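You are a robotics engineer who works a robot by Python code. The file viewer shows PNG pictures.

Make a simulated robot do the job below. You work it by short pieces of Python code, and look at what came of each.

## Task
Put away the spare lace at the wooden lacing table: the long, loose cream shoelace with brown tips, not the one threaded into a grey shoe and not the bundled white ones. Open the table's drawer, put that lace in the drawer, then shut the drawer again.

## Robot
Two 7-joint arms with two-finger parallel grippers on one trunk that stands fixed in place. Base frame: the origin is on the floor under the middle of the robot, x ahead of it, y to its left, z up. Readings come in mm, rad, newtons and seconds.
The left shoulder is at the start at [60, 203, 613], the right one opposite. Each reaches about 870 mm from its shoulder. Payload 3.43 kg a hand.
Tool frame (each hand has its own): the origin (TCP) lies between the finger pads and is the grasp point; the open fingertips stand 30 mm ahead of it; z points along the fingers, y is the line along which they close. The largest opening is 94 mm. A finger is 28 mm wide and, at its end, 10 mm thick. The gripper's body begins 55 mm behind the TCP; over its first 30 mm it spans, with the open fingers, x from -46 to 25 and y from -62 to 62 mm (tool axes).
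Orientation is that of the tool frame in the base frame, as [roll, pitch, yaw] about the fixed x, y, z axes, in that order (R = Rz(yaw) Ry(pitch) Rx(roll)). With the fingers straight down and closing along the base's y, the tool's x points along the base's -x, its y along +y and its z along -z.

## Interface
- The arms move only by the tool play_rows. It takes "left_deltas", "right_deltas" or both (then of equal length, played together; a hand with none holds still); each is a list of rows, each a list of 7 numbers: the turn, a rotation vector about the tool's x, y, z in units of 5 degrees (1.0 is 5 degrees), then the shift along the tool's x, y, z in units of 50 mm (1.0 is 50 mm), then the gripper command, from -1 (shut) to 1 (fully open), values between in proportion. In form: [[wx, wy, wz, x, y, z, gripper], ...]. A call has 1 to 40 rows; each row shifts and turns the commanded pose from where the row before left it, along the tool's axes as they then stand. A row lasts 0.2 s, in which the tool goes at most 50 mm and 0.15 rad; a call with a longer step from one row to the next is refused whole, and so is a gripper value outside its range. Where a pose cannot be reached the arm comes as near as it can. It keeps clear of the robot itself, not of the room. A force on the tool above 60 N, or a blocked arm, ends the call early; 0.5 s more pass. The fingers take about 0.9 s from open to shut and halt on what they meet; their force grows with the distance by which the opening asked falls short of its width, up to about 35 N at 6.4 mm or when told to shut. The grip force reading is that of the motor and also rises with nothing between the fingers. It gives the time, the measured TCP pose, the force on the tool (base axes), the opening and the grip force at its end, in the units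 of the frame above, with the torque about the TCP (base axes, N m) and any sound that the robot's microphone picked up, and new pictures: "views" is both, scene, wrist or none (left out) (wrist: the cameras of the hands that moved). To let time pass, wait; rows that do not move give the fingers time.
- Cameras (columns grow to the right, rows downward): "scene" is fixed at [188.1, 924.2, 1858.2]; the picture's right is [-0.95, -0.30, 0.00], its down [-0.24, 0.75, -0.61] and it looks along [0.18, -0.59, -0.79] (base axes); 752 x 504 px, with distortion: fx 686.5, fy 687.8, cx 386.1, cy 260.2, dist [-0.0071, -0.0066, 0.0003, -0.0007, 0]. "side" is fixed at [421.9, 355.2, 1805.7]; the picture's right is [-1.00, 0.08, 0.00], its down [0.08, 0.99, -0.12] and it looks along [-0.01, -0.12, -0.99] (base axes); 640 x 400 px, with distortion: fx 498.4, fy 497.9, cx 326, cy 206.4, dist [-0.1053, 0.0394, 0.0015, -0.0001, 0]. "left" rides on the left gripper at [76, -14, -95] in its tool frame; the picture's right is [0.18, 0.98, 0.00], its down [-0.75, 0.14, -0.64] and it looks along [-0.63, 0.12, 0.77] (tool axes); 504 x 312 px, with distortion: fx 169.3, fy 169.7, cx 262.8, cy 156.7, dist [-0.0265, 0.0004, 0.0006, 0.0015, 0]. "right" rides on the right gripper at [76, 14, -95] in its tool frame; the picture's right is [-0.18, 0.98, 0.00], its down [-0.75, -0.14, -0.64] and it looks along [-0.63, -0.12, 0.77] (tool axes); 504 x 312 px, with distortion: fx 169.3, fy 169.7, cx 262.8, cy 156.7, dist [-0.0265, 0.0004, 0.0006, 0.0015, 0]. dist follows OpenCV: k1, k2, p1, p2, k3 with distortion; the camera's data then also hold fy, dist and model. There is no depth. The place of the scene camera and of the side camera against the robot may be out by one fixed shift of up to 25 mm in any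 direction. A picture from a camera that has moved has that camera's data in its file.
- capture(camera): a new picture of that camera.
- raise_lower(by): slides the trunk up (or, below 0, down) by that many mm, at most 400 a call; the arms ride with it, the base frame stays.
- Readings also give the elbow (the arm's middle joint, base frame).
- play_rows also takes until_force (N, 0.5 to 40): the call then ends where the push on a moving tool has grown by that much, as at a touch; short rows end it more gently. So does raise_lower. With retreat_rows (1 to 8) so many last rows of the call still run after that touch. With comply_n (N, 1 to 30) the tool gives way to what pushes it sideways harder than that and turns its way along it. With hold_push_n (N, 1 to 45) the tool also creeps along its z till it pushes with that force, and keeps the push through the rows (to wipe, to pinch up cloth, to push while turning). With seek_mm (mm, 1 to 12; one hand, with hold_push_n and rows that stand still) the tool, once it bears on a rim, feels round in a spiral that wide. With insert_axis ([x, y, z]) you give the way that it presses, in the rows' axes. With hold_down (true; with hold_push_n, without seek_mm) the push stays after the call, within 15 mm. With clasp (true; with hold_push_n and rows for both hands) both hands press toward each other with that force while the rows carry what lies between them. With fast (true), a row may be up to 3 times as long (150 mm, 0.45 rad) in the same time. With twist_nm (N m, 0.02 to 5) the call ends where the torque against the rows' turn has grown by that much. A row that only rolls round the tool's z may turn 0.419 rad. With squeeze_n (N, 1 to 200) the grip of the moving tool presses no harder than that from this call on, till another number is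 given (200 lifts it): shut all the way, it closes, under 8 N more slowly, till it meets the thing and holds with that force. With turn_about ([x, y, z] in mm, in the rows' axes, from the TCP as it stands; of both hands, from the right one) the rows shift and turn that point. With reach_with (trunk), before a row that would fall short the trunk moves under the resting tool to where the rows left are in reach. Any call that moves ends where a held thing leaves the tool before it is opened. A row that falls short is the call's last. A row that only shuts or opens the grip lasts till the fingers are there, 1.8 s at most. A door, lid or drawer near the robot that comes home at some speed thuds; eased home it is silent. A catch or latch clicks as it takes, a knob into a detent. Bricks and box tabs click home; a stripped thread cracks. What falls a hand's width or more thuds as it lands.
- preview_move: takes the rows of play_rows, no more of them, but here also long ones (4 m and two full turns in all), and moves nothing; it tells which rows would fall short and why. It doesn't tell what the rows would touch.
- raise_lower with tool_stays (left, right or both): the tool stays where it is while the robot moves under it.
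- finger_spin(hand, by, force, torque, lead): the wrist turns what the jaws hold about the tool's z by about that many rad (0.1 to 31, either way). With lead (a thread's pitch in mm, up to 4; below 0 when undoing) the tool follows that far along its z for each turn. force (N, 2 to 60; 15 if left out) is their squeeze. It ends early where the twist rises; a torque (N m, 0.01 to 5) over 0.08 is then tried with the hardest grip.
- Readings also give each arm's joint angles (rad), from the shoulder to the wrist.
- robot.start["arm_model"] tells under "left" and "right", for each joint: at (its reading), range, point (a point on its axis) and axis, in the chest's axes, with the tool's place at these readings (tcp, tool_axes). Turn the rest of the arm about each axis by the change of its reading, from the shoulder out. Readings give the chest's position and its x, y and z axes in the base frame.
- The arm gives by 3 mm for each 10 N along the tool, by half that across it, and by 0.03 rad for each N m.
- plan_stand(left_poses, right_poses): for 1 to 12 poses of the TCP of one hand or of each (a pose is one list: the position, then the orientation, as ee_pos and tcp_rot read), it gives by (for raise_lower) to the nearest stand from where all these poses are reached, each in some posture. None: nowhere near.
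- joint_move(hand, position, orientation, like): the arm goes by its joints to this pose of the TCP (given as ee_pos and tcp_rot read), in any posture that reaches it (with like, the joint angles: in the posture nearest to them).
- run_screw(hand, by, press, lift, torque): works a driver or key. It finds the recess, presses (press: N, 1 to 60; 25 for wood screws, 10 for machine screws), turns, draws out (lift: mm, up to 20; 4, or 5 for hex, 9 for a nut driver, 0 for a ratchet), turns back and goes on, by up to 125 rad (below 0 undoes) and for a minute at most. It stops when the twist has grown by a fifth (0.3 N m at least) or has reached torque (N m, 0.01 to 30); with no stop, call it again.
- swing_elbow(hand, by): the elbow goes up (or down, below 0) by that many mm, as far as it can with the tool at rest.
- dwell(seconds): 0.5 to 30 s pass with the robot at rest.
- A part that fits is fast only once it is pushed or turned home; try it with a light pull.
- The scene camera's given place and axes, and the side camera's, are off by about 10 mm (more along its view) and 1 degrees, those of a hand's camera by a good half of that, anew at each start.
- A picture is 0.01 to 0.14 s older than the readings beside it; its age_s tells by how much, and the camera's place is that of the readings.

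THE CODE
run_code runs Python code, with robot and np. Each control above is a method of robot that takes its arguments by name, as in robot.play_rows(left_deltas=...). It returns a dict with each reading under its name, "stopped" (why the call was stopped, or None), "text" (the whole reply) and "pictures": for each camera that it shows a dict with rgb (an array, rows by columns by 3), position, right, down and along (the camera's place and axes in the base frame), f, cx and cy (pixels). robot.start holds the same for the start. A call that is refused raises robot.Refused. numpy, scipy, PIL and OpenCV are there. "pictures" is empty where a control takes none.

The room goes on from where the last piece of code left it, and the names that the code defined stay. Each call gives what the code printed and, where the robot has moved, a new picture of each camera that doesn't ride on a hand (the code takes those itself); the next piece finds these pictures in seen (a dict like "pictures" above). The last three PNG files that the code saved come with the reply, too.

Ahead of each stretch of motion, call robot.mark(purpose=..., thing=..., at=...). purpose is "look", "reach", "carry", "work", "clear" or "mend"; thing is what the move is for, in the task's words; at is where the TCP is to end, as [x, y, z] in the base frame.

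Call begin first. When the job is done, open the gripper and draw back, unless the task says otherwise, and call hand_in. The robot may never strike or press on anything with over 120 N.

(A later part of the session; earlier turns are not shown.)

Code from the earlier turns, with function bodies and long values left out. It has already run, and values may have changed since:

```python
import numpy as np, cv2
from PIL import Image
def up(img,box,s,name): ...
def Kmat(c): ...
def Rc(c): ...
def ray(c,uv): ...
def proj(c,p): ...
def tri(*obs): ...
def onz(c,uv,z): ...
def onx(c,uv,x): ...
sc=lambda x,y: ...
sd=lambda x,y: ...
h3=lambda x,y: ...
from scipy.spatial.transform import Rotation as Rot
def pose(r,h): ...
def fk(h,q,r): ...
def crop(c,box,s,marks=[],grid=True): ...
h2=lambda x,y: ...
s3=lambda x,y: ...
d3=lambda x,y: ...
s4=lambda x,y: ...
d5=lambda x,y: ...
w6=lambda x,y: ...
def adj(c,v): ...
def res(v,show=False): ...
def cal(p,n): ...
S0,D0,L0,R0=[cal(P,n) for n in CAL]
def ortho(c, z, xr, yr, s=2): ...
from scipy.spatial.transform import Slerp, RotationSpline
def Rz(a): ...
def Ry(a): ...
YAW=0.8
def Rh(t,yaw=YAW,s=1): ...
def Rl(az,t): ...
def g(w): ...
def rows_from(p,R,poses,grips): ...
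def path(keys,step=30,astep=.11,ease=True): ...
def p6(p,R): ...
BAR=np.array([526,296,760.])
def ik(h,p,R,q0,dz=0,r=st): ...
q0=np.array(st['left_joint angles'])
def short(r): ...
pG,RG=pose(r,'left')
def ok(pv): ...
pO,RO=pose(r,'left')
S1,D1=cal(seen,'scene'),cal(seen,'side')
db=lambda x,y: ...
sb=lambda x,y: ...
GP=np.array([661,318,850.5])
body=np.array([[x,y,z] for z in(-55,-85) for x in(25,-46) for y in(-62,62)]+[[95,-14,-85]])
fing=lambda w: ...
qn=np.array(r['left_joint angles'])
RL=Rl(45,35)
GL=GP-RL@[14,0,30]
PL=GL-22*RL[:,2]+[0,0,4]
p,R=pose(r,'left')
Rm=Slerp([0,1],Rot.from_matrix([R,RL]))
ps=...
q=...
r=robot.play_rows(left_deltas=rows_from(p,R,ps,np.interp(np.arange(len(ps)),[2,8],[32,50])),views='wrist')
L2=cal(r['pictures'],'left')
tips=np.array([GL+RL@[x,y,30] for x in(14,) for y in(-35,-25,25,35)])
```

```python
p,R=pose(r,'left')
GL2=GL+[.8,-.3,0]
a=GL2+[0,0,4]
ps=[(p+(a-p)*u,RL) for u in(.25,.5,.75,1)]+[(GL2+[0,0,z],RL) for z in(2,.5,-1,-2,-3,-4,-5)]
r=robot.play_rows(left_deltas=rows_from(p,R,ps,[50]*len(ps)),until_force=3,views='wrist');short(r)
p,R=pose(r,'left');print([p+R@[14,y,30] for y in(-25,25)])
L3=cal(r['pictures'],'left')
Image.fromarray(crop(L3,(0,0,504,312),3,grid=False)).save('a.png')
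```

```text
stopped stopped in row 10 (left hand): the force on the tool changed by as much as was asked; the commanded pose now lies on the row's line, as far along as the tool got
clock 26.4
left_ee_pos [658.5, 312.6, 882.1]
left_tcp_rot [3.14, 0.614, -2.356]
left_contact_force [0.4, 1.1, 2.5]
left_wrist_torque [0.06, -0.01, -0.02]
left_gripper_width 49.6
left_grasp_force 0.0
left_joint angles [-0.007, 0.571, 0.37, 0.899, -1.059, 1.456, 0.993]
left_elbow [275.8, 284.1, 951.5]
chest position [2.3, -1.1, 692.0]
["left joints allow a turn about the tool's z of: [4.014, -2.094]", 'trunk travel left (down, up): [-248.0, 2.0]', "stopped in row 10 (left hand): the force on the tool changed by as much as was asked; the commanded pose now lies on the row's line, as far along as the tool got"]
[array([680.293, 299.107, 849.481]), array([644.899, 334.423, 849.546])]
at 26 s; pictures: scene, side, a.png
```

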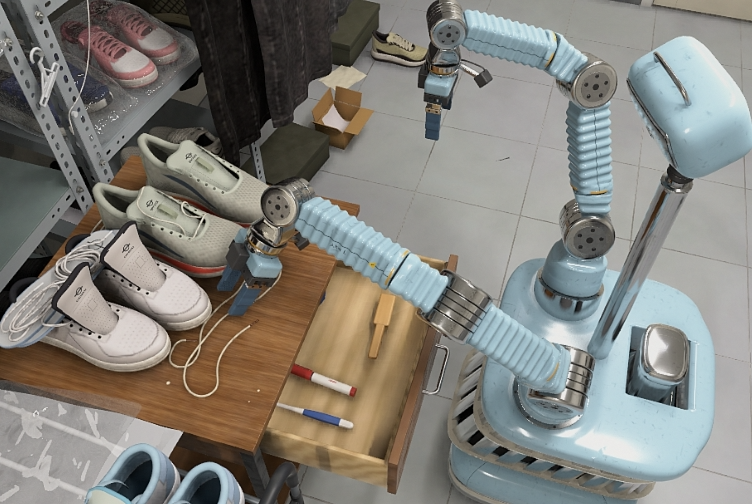

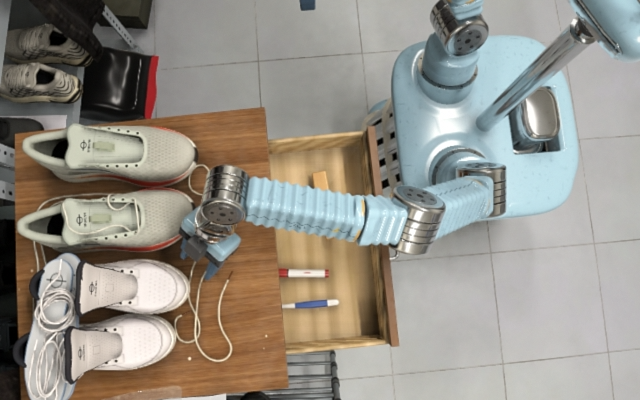

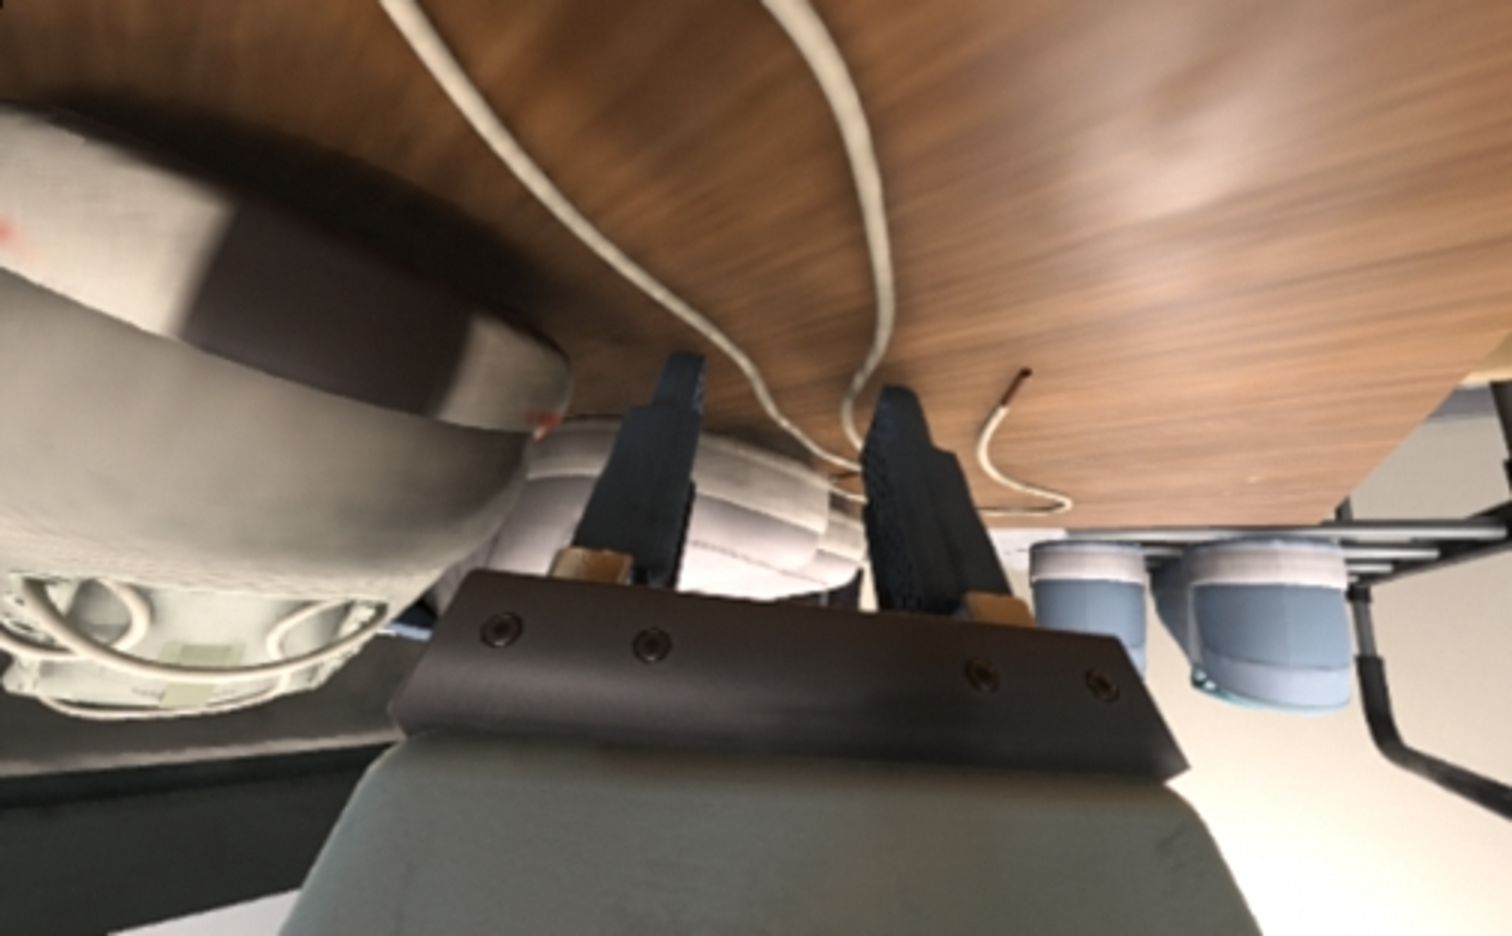

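```python
r=robot.play_rows(left_deltas=[[0,0,0,0,0,0,-1]],squeeze_n=15,views='wrist');short(r)
L4=cal(r['pictures'],'left')
Image.fromarray(crop(L4,(190,70,340,190),9,grid=False)).save('a.png')
```

```text
stopped None
clock 28.9
left_ee_pos [658.5, 312.4, 882.1]
left_tcp_rot [3.141, 0.612, -2.353]
left_contact_force [-1.4, -0.1, 1.5]
left_wrist_torque [0.01, 0.02, 0.01]
left_gripper_width 2.9
left_grasp_force 24.7
left_joint angles [-0.009, 0.574, 0.368, 0.892, -1.056, 1.459, 0.991]
left_elbow [273.4, 281.5, 949.9]
chest position [2.2, -1.1, 692.0]
["left joints allow a turn about the tool's z of: [4.014, -2.094]", 'trunk travel left (down, up): [-248.0, 2.0]']
at 29 s; pictures: scene, side, a.png
```

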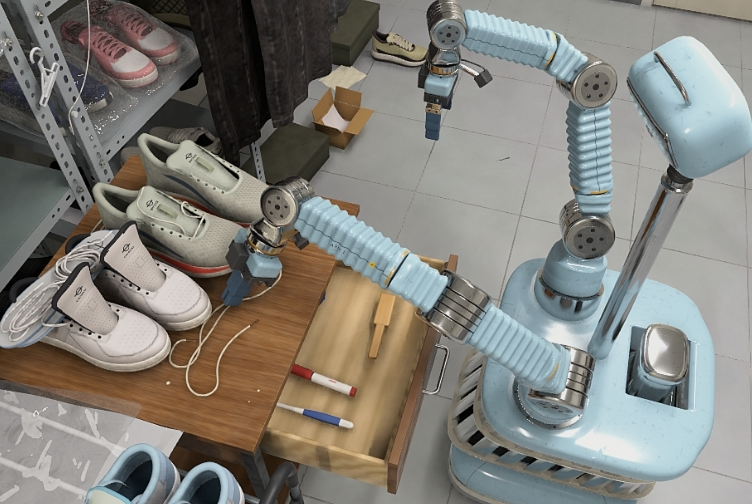

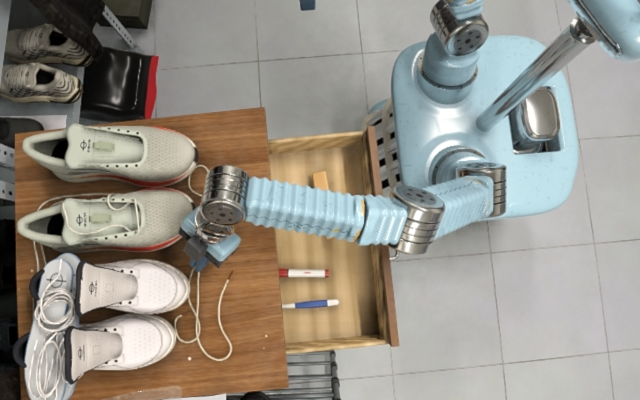

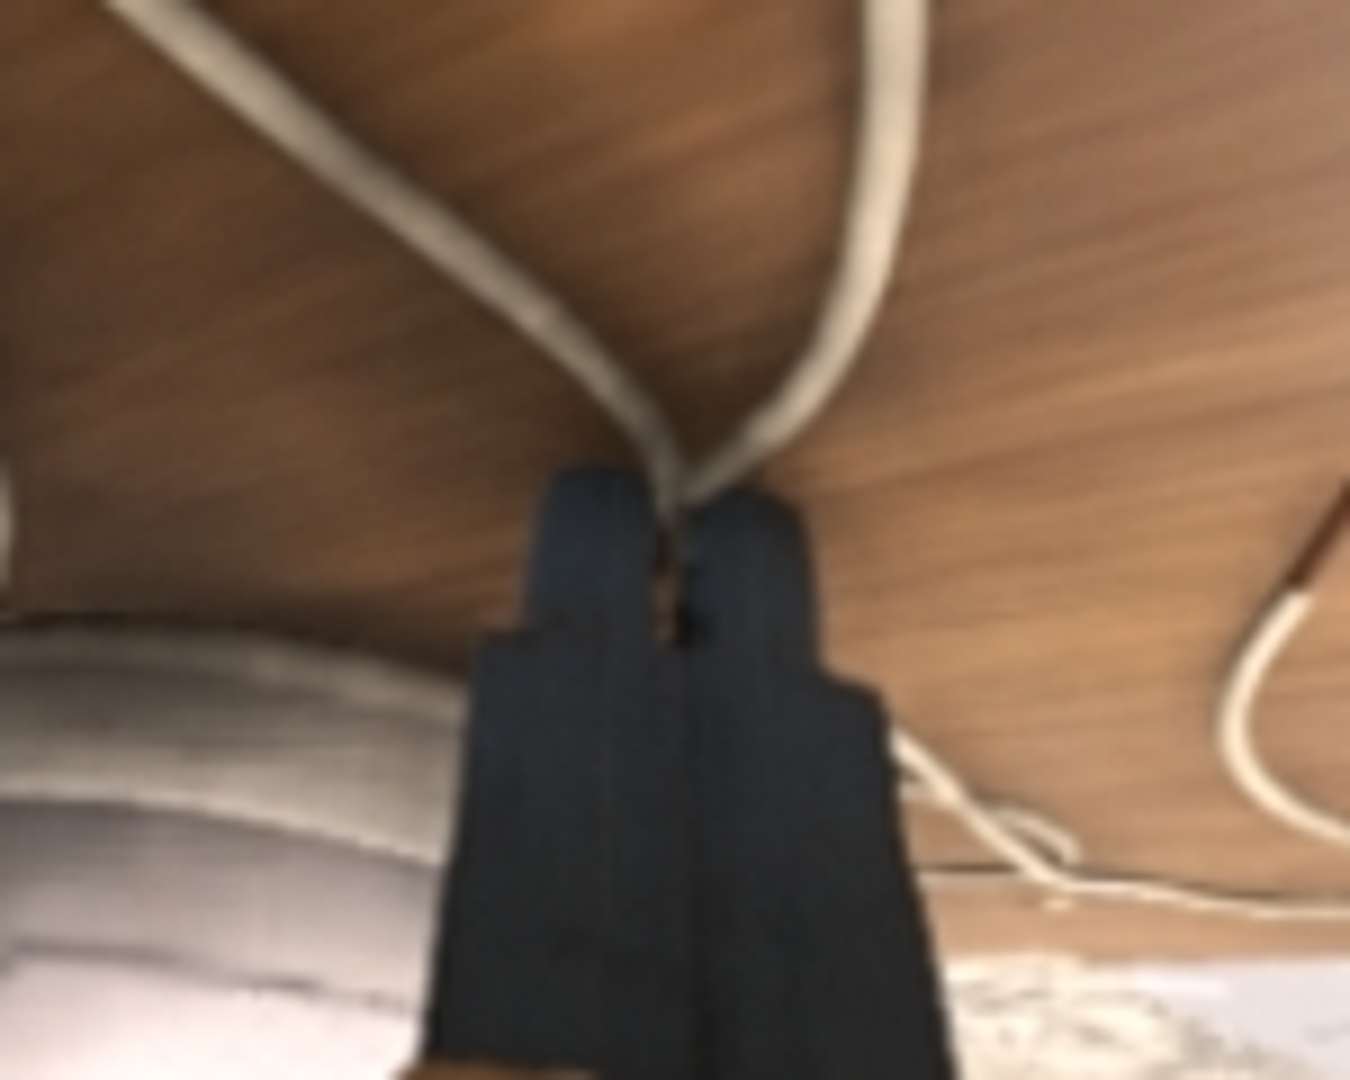

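```python
FO=np.array([13,0,28.])
def key(F,az,t): R=Rl(az,t);return (np.array(F,float)-R@FO,R)
p,R=pose(r,'left')
k1=key((642,310,895),44,40);k2=key((600,310,1000),38,55);k3=key((535,305,1170),30,79);k4=key((425,285,1240),24,84)
ps=path([(p,R),k1,k2],step=20,astep=.08)
ps2=path([k2,k3,k4],step=20,astep=.08)
pv=robot.preview_move(left_deltas=rows_from(p,R,ps+ps2,[0]*40));print(len(ps),len(ps2),pv['text'])
q=np.array(r['left_joint angles'])
for a,b in (ps+ps2)[::3]:
    q,err=ik('left',a,b,q,0,r);print(a.round(),fk('left',q,r)[0][3].round(),q.round(2))
if ok(pv):
    robot.mark(purpose='carry',thing='spare lace',at=[440.,210.,790.])
    r=robot.play_rows(left_deltas=rows_from(p,R,ps,[0]*40),views='wrist');short(r)
    Image.fromarray(crop(cal(r['pictures'],'left'),(0,0,504,312),3,grid=False)).save('a.png')
    Image.fromarray(crop(cal(robot.capture(camera='scene')['pictures'],'scene'),(130,150,400,450),4)).save('b.png')
```

```text
11 18 every row is in reach
[656. 311. 887.] [273. 280. 954.] [-0.01  0.56  0.37  0.91 -1.06  1.45  1.  ]
[634. 304. 930.] [246. 280. 974.] [-0.05  0.47  0.37  0.98 -1.11  1.45  1.01]
[611. 301. 977.] [213. 284. 992.] [-0.08  0.36  0.38  1.07 -1.17  1.41  1.  ]
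[ 590.  300. 1021.] [ 186.  286. 1003.] [-0.1   0.28  0.39  1.11 -1.23  1.38  0.97]
[ 583.  300. 1050.] [ 179.  285. 1006.] [-0.12  0.26  0.4   1.08 -1.27  1.37  0.94]
[ 564.  299. 1109.] [ 163.  284. 1012.] [-0.17  0.22  0.42  1.04 -1.34  1.34  0.87]
[ 536.  295. 1158.] [ 139.  287. 1018.] [-0.2   0.15  0.44  1.05 -1.41  1.29  0.84]
[ 504.  291. 1198.] [ 112.  292. 1022.] [-0.22  0.07  0.46  1.08 -1.44  1.24  0.81]
[ 459.  284. 1231.] [  89.  296. 1024.] [-0.26  0.    0.5   1.06 -1.42  1.27  0.73]
[ 408.  275. 1253.] [  61.  301. 1023.] [-0.3  -0.07  0.54  1.07 -1.41  1.32  0.68]
stopped None
clock 31.5
left_ee_pos [586.8, 301.2, 1027.0]
left_tcp_rot [3.138, 0.959, -2.486]
left_contact_force [-0.3, 0.2, 0.5]
left_wrist_torque [0.02, -0.01, -0.02]
left_gripper_width 3.6
left_grasp_force 16.1
left_joint angles [-0.134, 0.265, 0.358, 1.108, -1.225, 1.372, 0.956]
left_elbow [181.4, 287.9, 1003.5]
chest position [2.1, -1.1, 692.0]
["left joints allow a turn about the tool's z of: [3.84, -1.92]", 'trunk travel left (down, up): [-248.0, 2.0]']
at 32 s; pictures: scene, side, a.png, b.png
```

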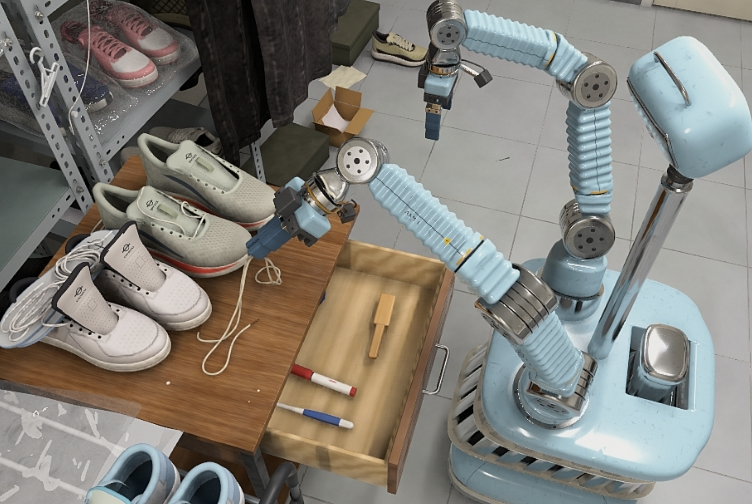

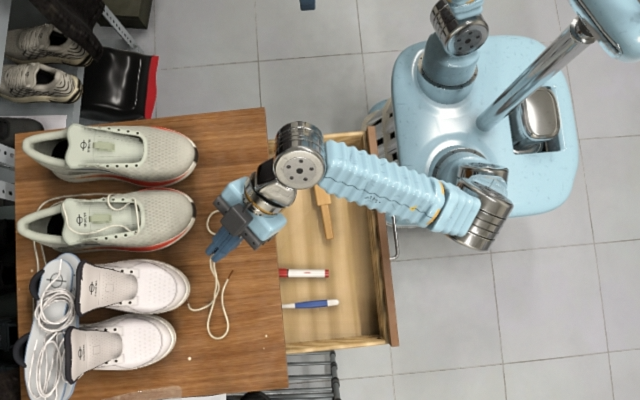

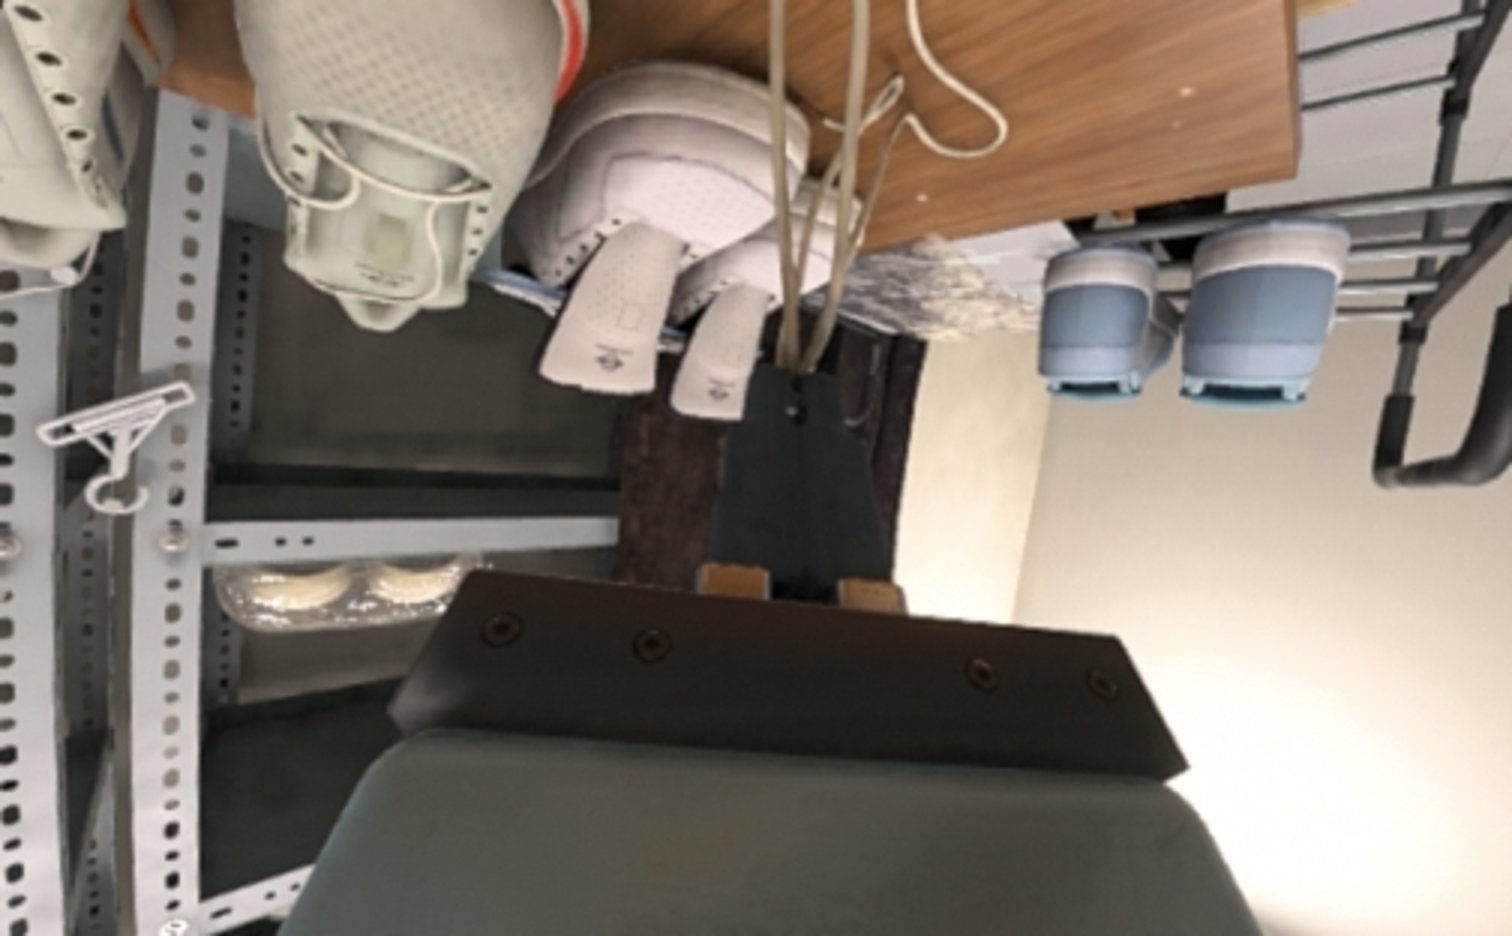

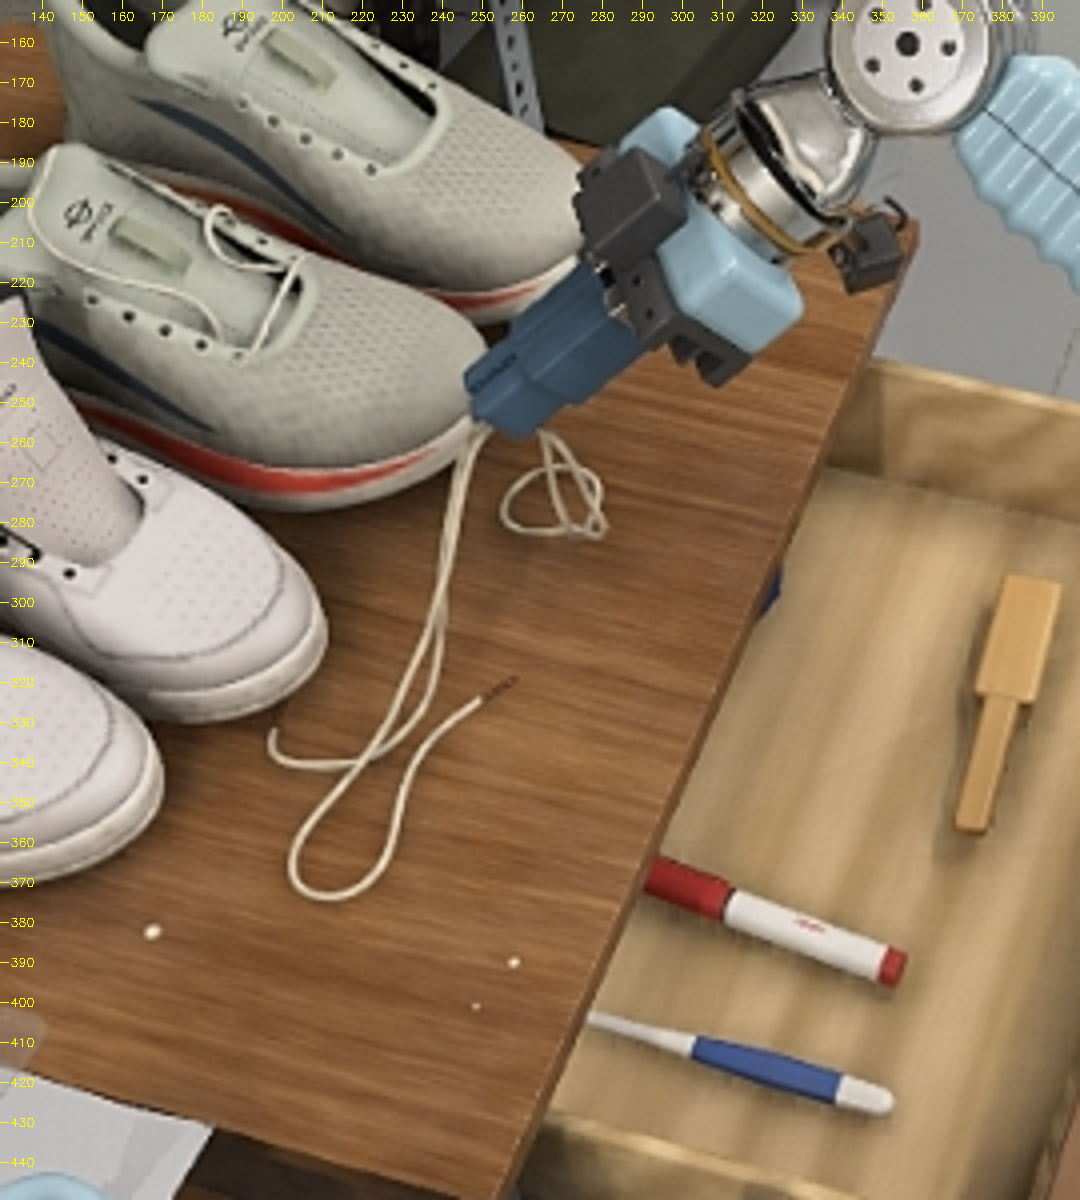

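```python
def snap(c): return cal(robot.capture(camera=c)['pictures'],c)
p,R=pose(r,'left')
k3=key((550,305,1205),28,82);k4=key((425,280,1250),22,86)
ps=path([(p,R),k3,k4],step=18,astep=.08)
pv=robot.preview_move(left_deltas=rows_from(p,R,ps,[0]*40));print(len(ps),pv['text'])
if ok(pv):
    r=robot.play_rows(left_deltas=rows_from(p,R,ps,[0]*40),views='wrist');short(r)
    Image.fromarray(crop(cal(r['pictures'],'left'),(0,0,504,312),2,grid=False)).save('a.png')
    S2,D2=snap('scene'),snap('side')
    Image.fromarray(crop(S2,(230,130,520,504),3)).save('b.png')
    Image.fromarray(crop(D2,(230,100,450,400),4)).save('c.png')
```

```text
21 every row is in reach
stopped None
clock 36.7
left_ee_pos [402.1, 271.3, 1264.3]
left_tcp_rot [-3.115, 1.502, -2.723]
left_contact_force [0.1, 0.4, 1.6]
left_wrist_torque [-0.01, 0.01, 0.04]
left_gripper_width 3.6
left_grasp_force 15.9
left_joint angles [-0.424, -0.077, 0.457, 1.059, -1.435, 1.302, 0.668]
left_elbow [60.1, 307.4, 1023.0]
chest position [0.7, 0.1, 691.9]
["left joints allow a turn about the tool's z of: [3.665, -2.269]", 'trunk travel left (down, up): [-248.0, 2.0]']
at 37 s; pictures: scene, side, a.png, b.png, c.png
```

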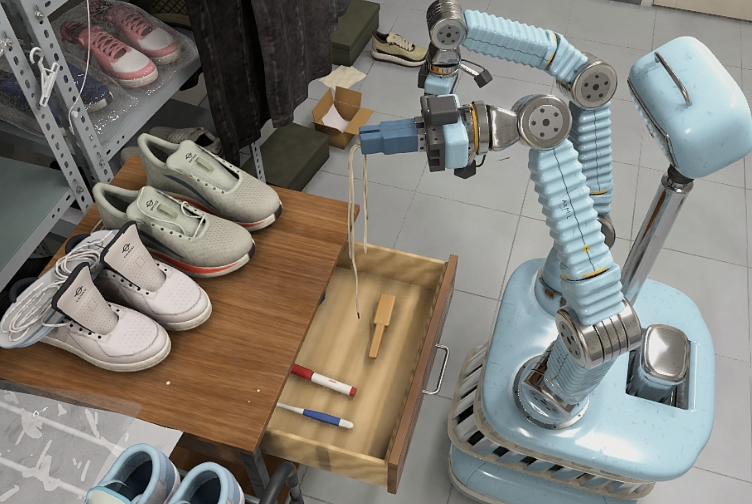

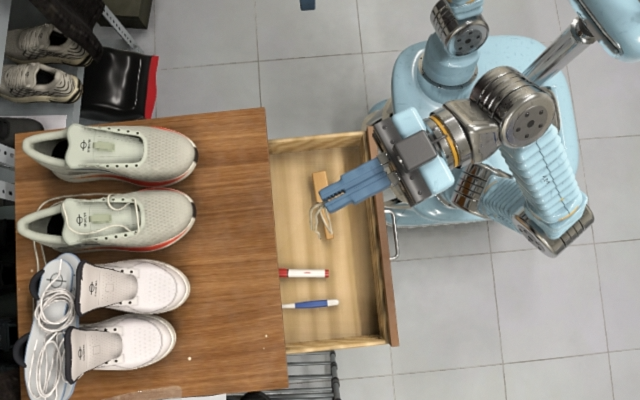

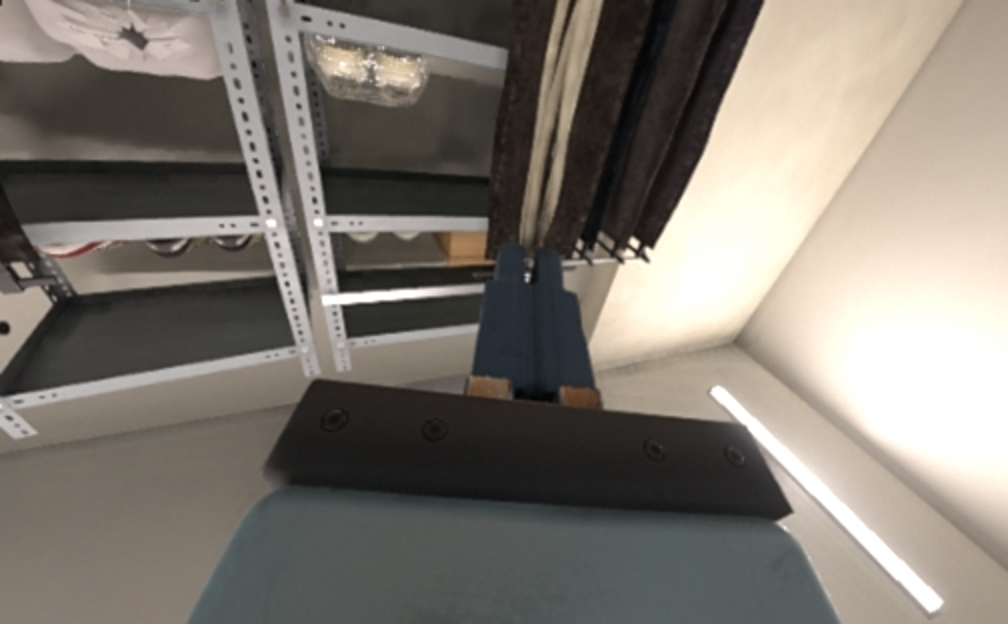

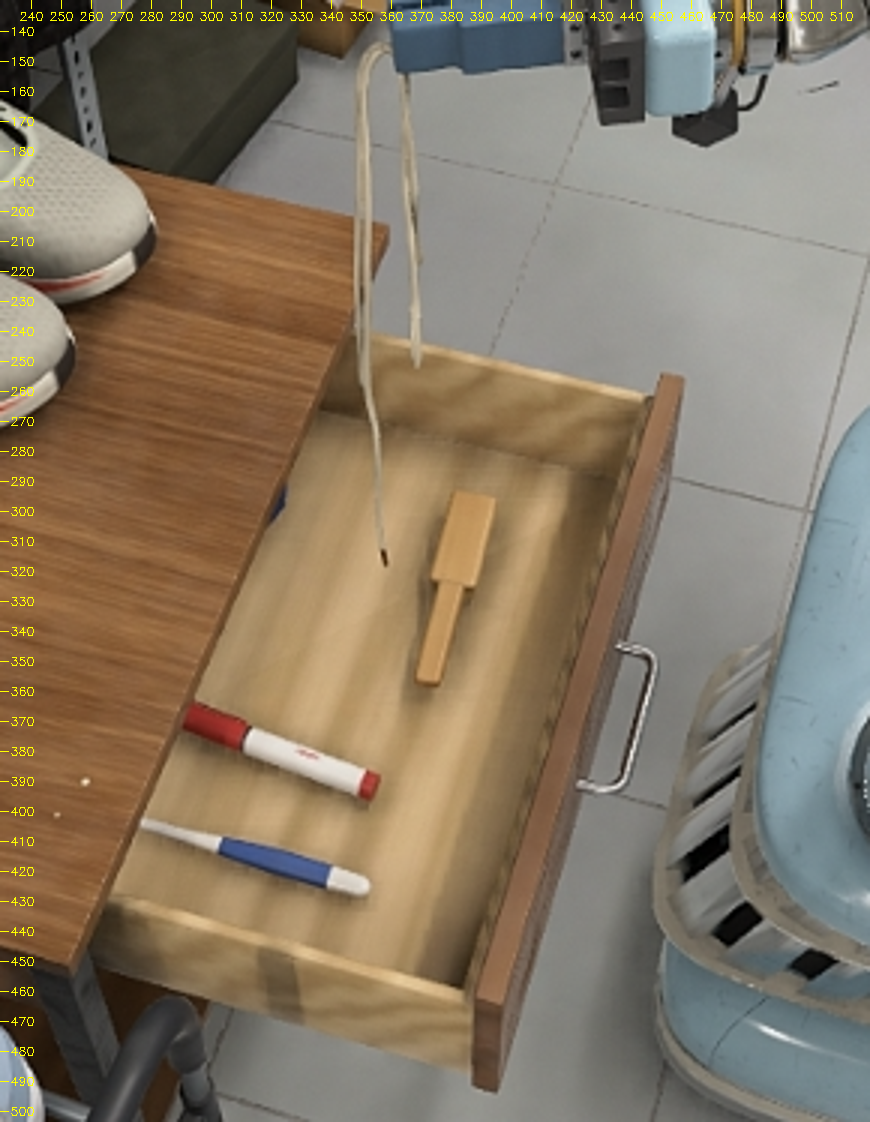

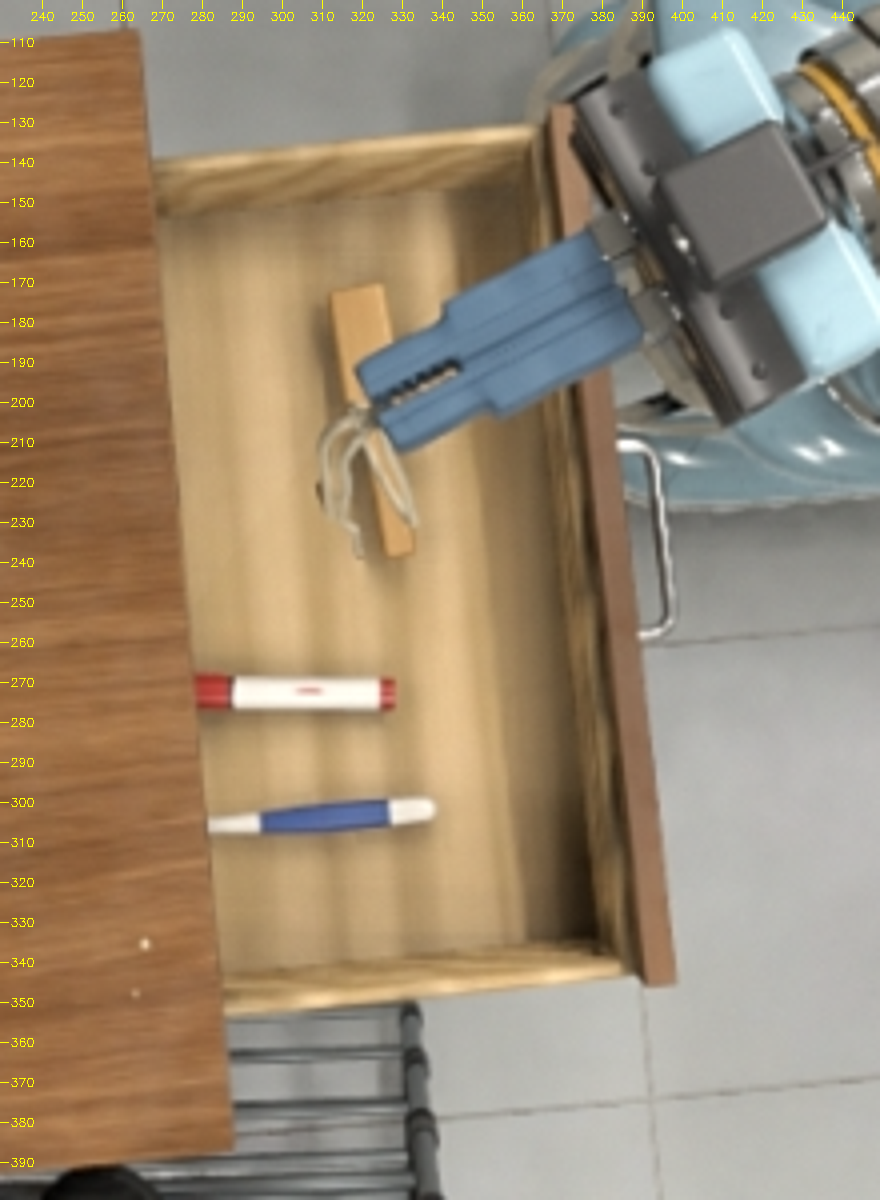

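```python
p,R=pose(r,'left')
ks=[(p,R),key((438,288,1110),18,66),key((442,272,960),10,38),key((445,255,840),3,15),key((446,248,756),0,9)]
ps=path(ks,step=19,astep=.08)
pv=robot.preview_move(left_deltas=rows_from(p,R,ps,[0]*40));print(len(ps),pv['text'])
for a,b in ps[-8::2]+ps[-1:]: print((a+body@b.T).round()[[0,2,3,8]].tolist())
if ok(pv):
    robot.mark(purpose='carry',thing='spare lace',at=[float(x) for x in ps[-1][0]])
    r=robot.play_rows(left_deltas=rows_from(p,R,ps,[0]*40),views='wrist');short(r)
    Image.fromarray(crop(cal(r['pictures'],'left'),(0,0,504,312),3,grid=False)).save('a.png')
    S2,D2=snap('scene'),snap('side')
    Image.fromarray(crop(S2,(230,190,520,504),4)).save('b.png')
    Image.fromarray(crop(D2,(230,100,450,400),4)).save('c.png')
```

```text
28 every row is in reach
[[410.0, 193.0, 940.0], [477.0, 198.0, 965.0], [467.0, 322.0, 965.0], [331.0, 235.0, 944.0]]
[[416.0, 191.0, 908.0], [485.0, 194.0, 926.0], [479.0, 318.0, 926.0], [339.0, 235.0, 920.0]]
[[419.0, 188.0, 873.0], [488.0, 190.0, 888.0], [485.0, 314.0, 888.0], [343.0, 234.0, 888.0]]
[[421.0, 186.0, 842.0], [491.0, 187.0, 854.0], [490.0, 311.0, 854.0], [347.0, 234.0, 860.0]]
[[421.0, 186.0, 836.0], [491.0, 186.0, 847.0], [491.0, 310.0, 847.0], [347.0, 234.0, 855.0]]
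stopped None
clock 45.4
left_ee_pos [453.3, 246.4, 786.8]
left_tcp_rot [3.142, 0.158, 3.136]
left_contact_force [0.3, -0.1, 0.5]
left_wrist_torque [0.0, -0.01, 0.02]
left_gripper_width 3.6
left_grasp_force 15.6
left_joint angles [-0.239, 0.033, -0.072, 1.799, -0.391, 1.225, 0.251]
left_elbow [107.7, 312.2, 1014.8]
chest position [1.0, 0.2, 691.9]
["left joints allow a turn about the tool's z of: [3.142, -2.618]", 'trunk travel left (down, up): [-248.0, 2.0]']
at 45 s; pictures: scene, side, a.png, b.png, c.png
```

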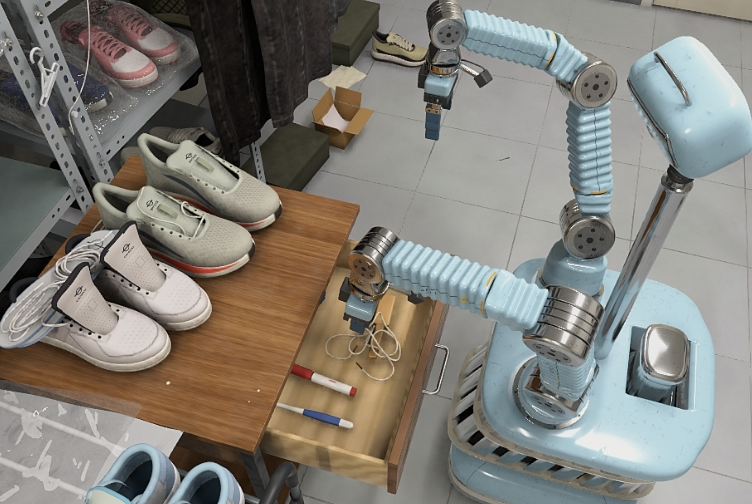

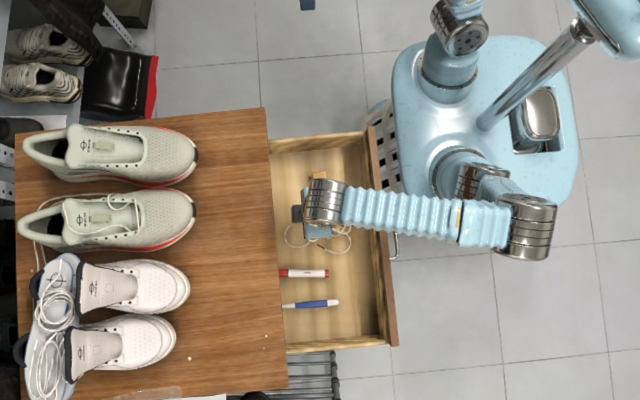

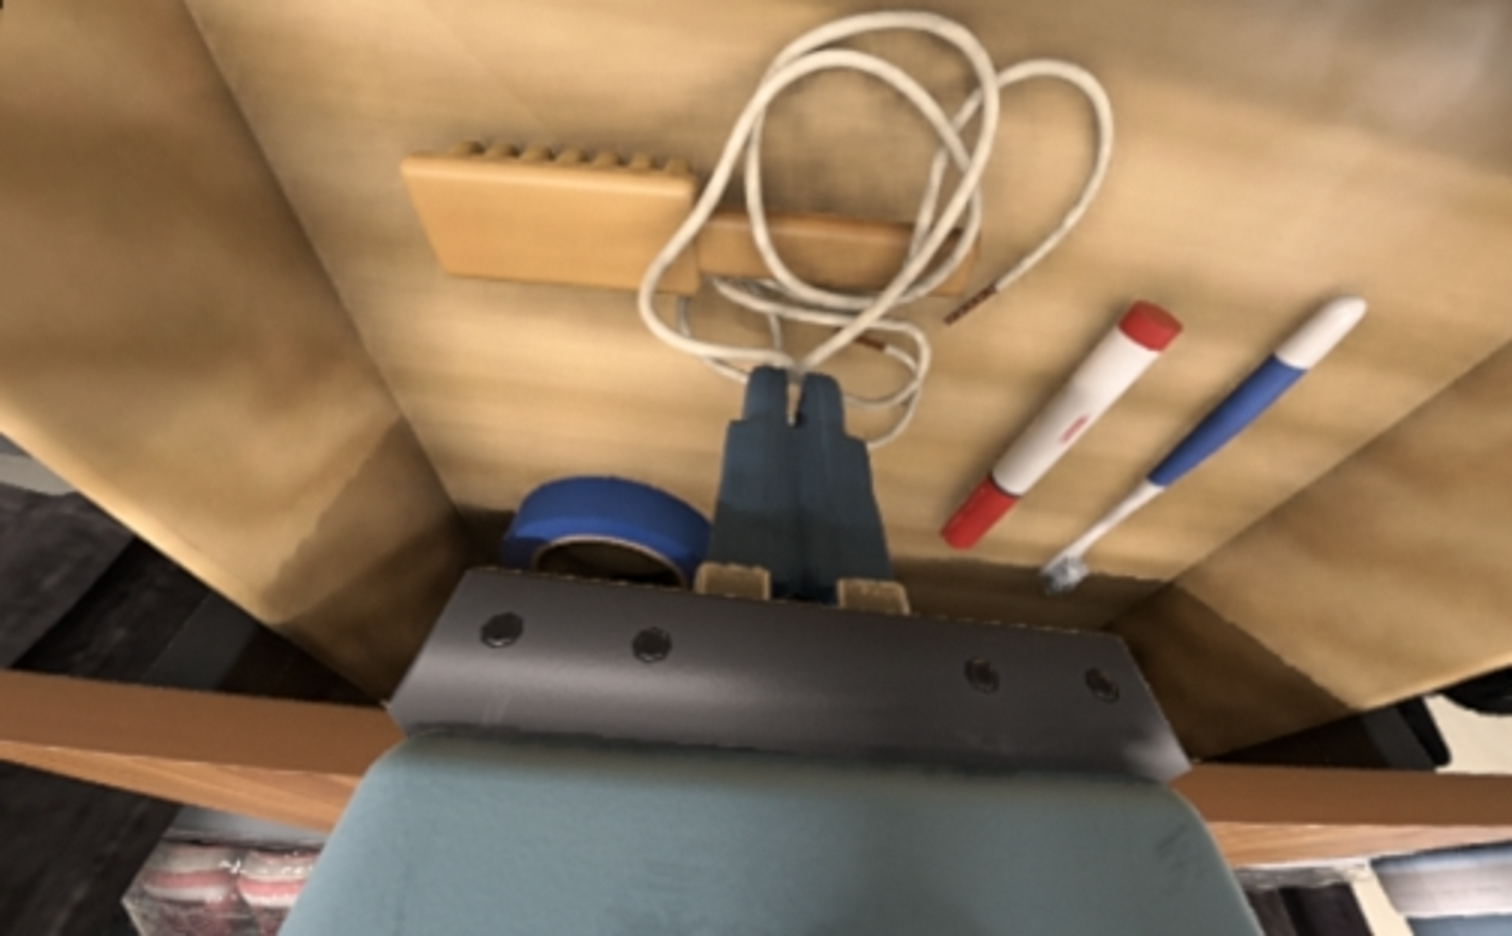

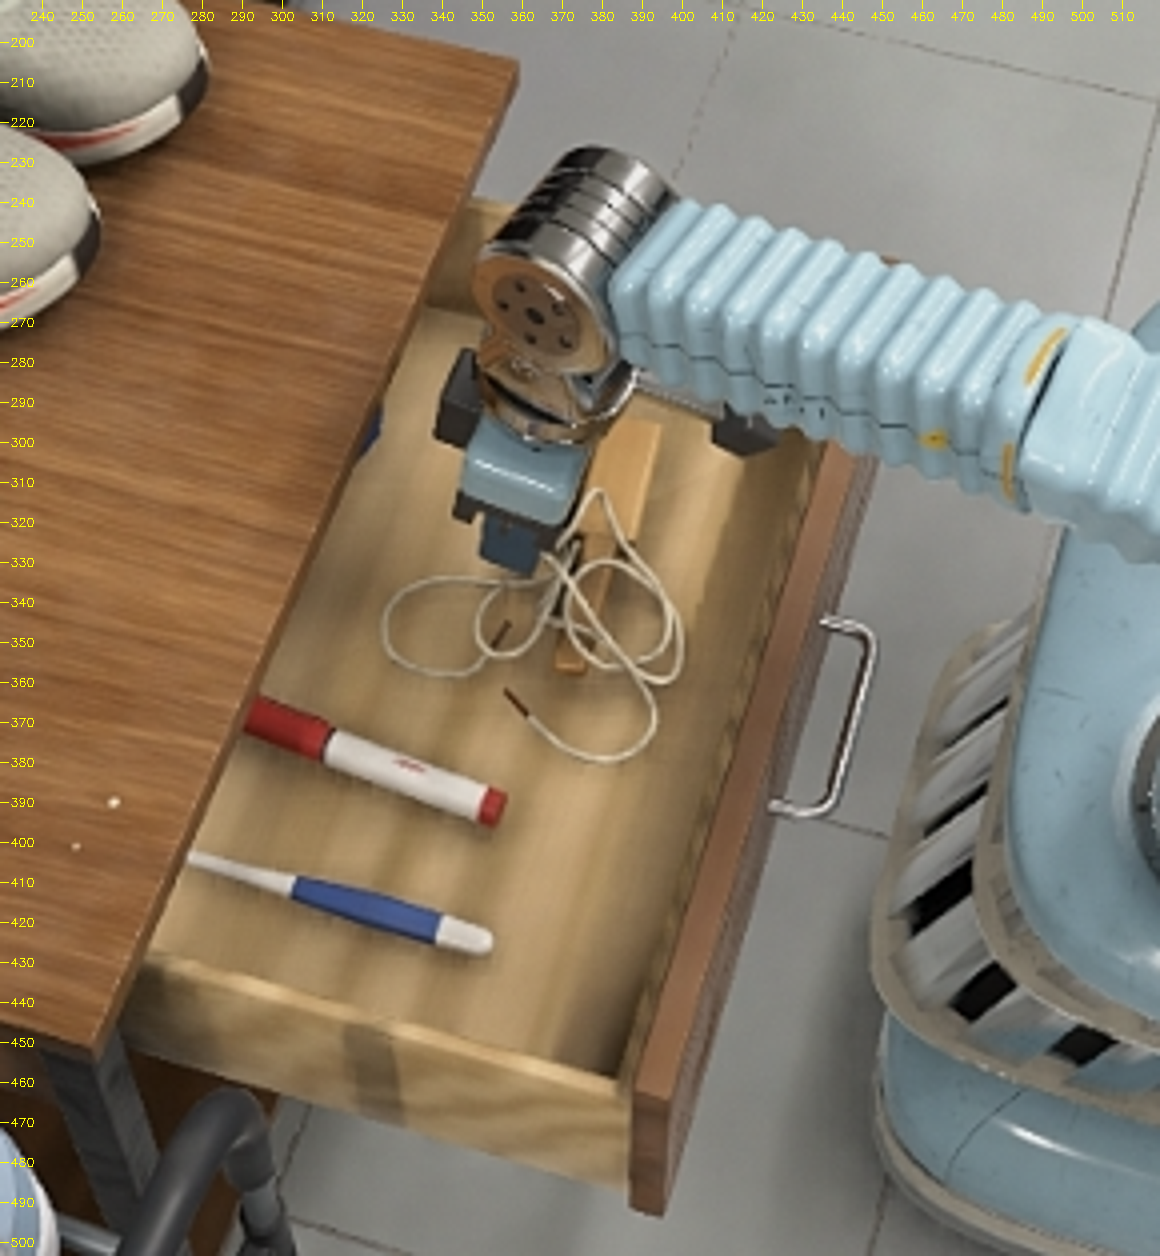

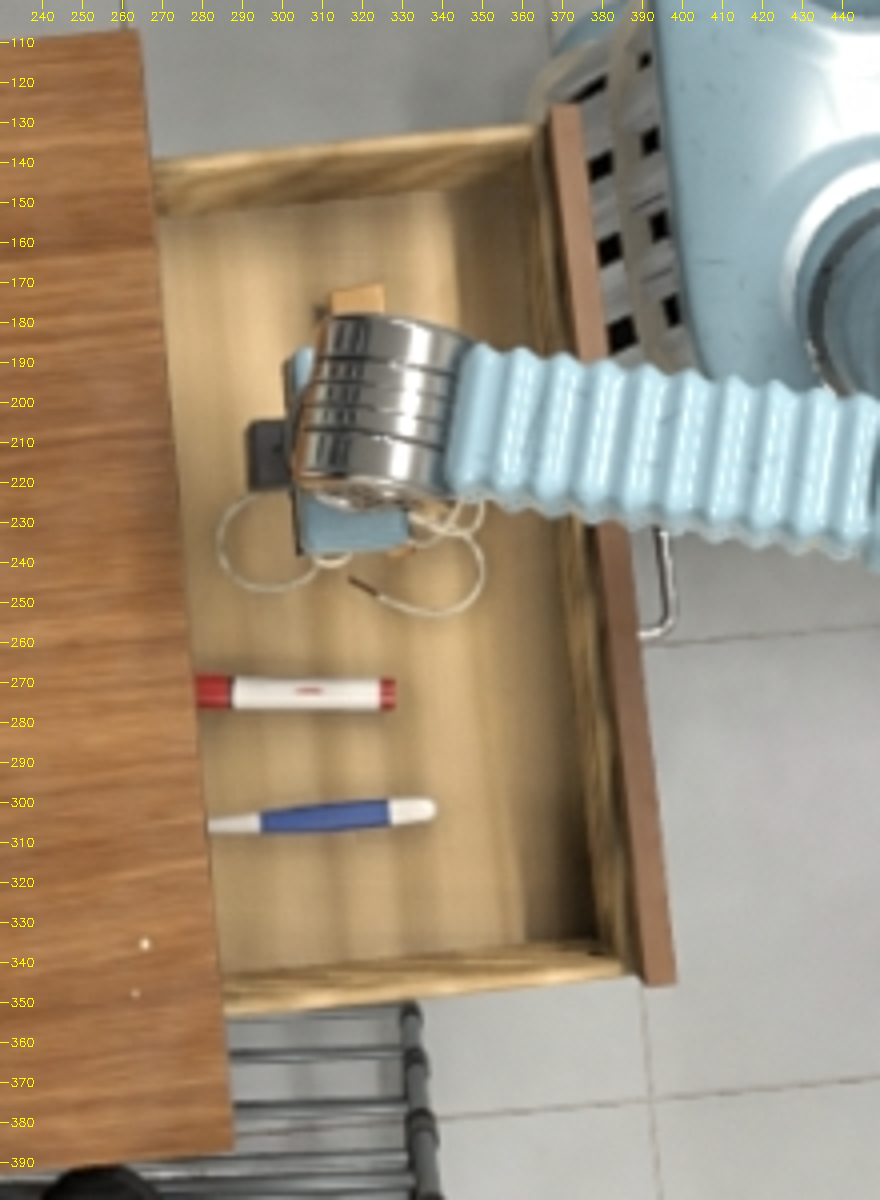

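```python
p,R=pose(r,'left')
BO=BAR+(pO-pG)*[1,1,0]
def pk(b,t): R=Rl(YAW,t);return (b-R@[-18.5,0,18],R)
k1=(p+[-10,3,55],Rl(0,11));k2=(np.array([385,268,892.]),Rl(0,14))
ps=[(p,R)]+path([(p,R),k1,k2],step=25)
gr=[36]*len(ps)
kpre=pk(BO+[-22,5,0],24)
ps2=path([k2,(np.array([275,290,885.]),Rl(0,18)),(kpre[0]+[2,0,55],Rl(YAW,22)),kpre],step=28)
print(BO,kpre[0],robot.preview_move(left_deltas=rows_from(p,R,ps+ps2+[pk(BO+[0,5,0],24),pk((BO+BAR)/2+[0,5,0],33),pk(BAR+[0,5,0],42)],[36]*40))['text'])
robot.mark(purpose='clear',thing='spare lace',at=[float(x) for x in k2[0]])
r=robot.play_rows(left_deltas=rows_from(p,R,ps,gr),views='wrist');short(r)
L5=cal(r['pictures'],'left')
Image.fromarray(crop(L5,(0,0,504,312),3,grid=False)).save('a.png')
S2,D2=snap('scene'),snap('side')
Image.fromarray(crop(S2,(230,190,520,504),4)).save('b.png')
```

```text
[278.3 293.4 760. ] [232.081 298.062 768.919] every row is in reach
stopped None
clock 48.1
left_ee_pos [384.5, 266.6, 894.0]
left_tcp_rot [3.134, 0.248, -3.141]
left_contact_force [0.4, 0.5, -0.3]
left_wrist_torque [0.03, 0.0, -0.02]
left_gripper_width 35.6
left_grasp_force 0.0
left_joint angles [-0.286, -0.195, -0.005, 1.712, -0.407, 1.478, 0.244]
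left_elbow [29.5, 328.1, 1013.1]
chest position [0.7, 0.2, 691.9]
["left joints allow a turn about the tool's z of: [3.316, -2.793]", 'trunk travel left (down, up): [-248.0, 2.0]']
at 48 s; pictures: scene, side, a.png, b.png
```

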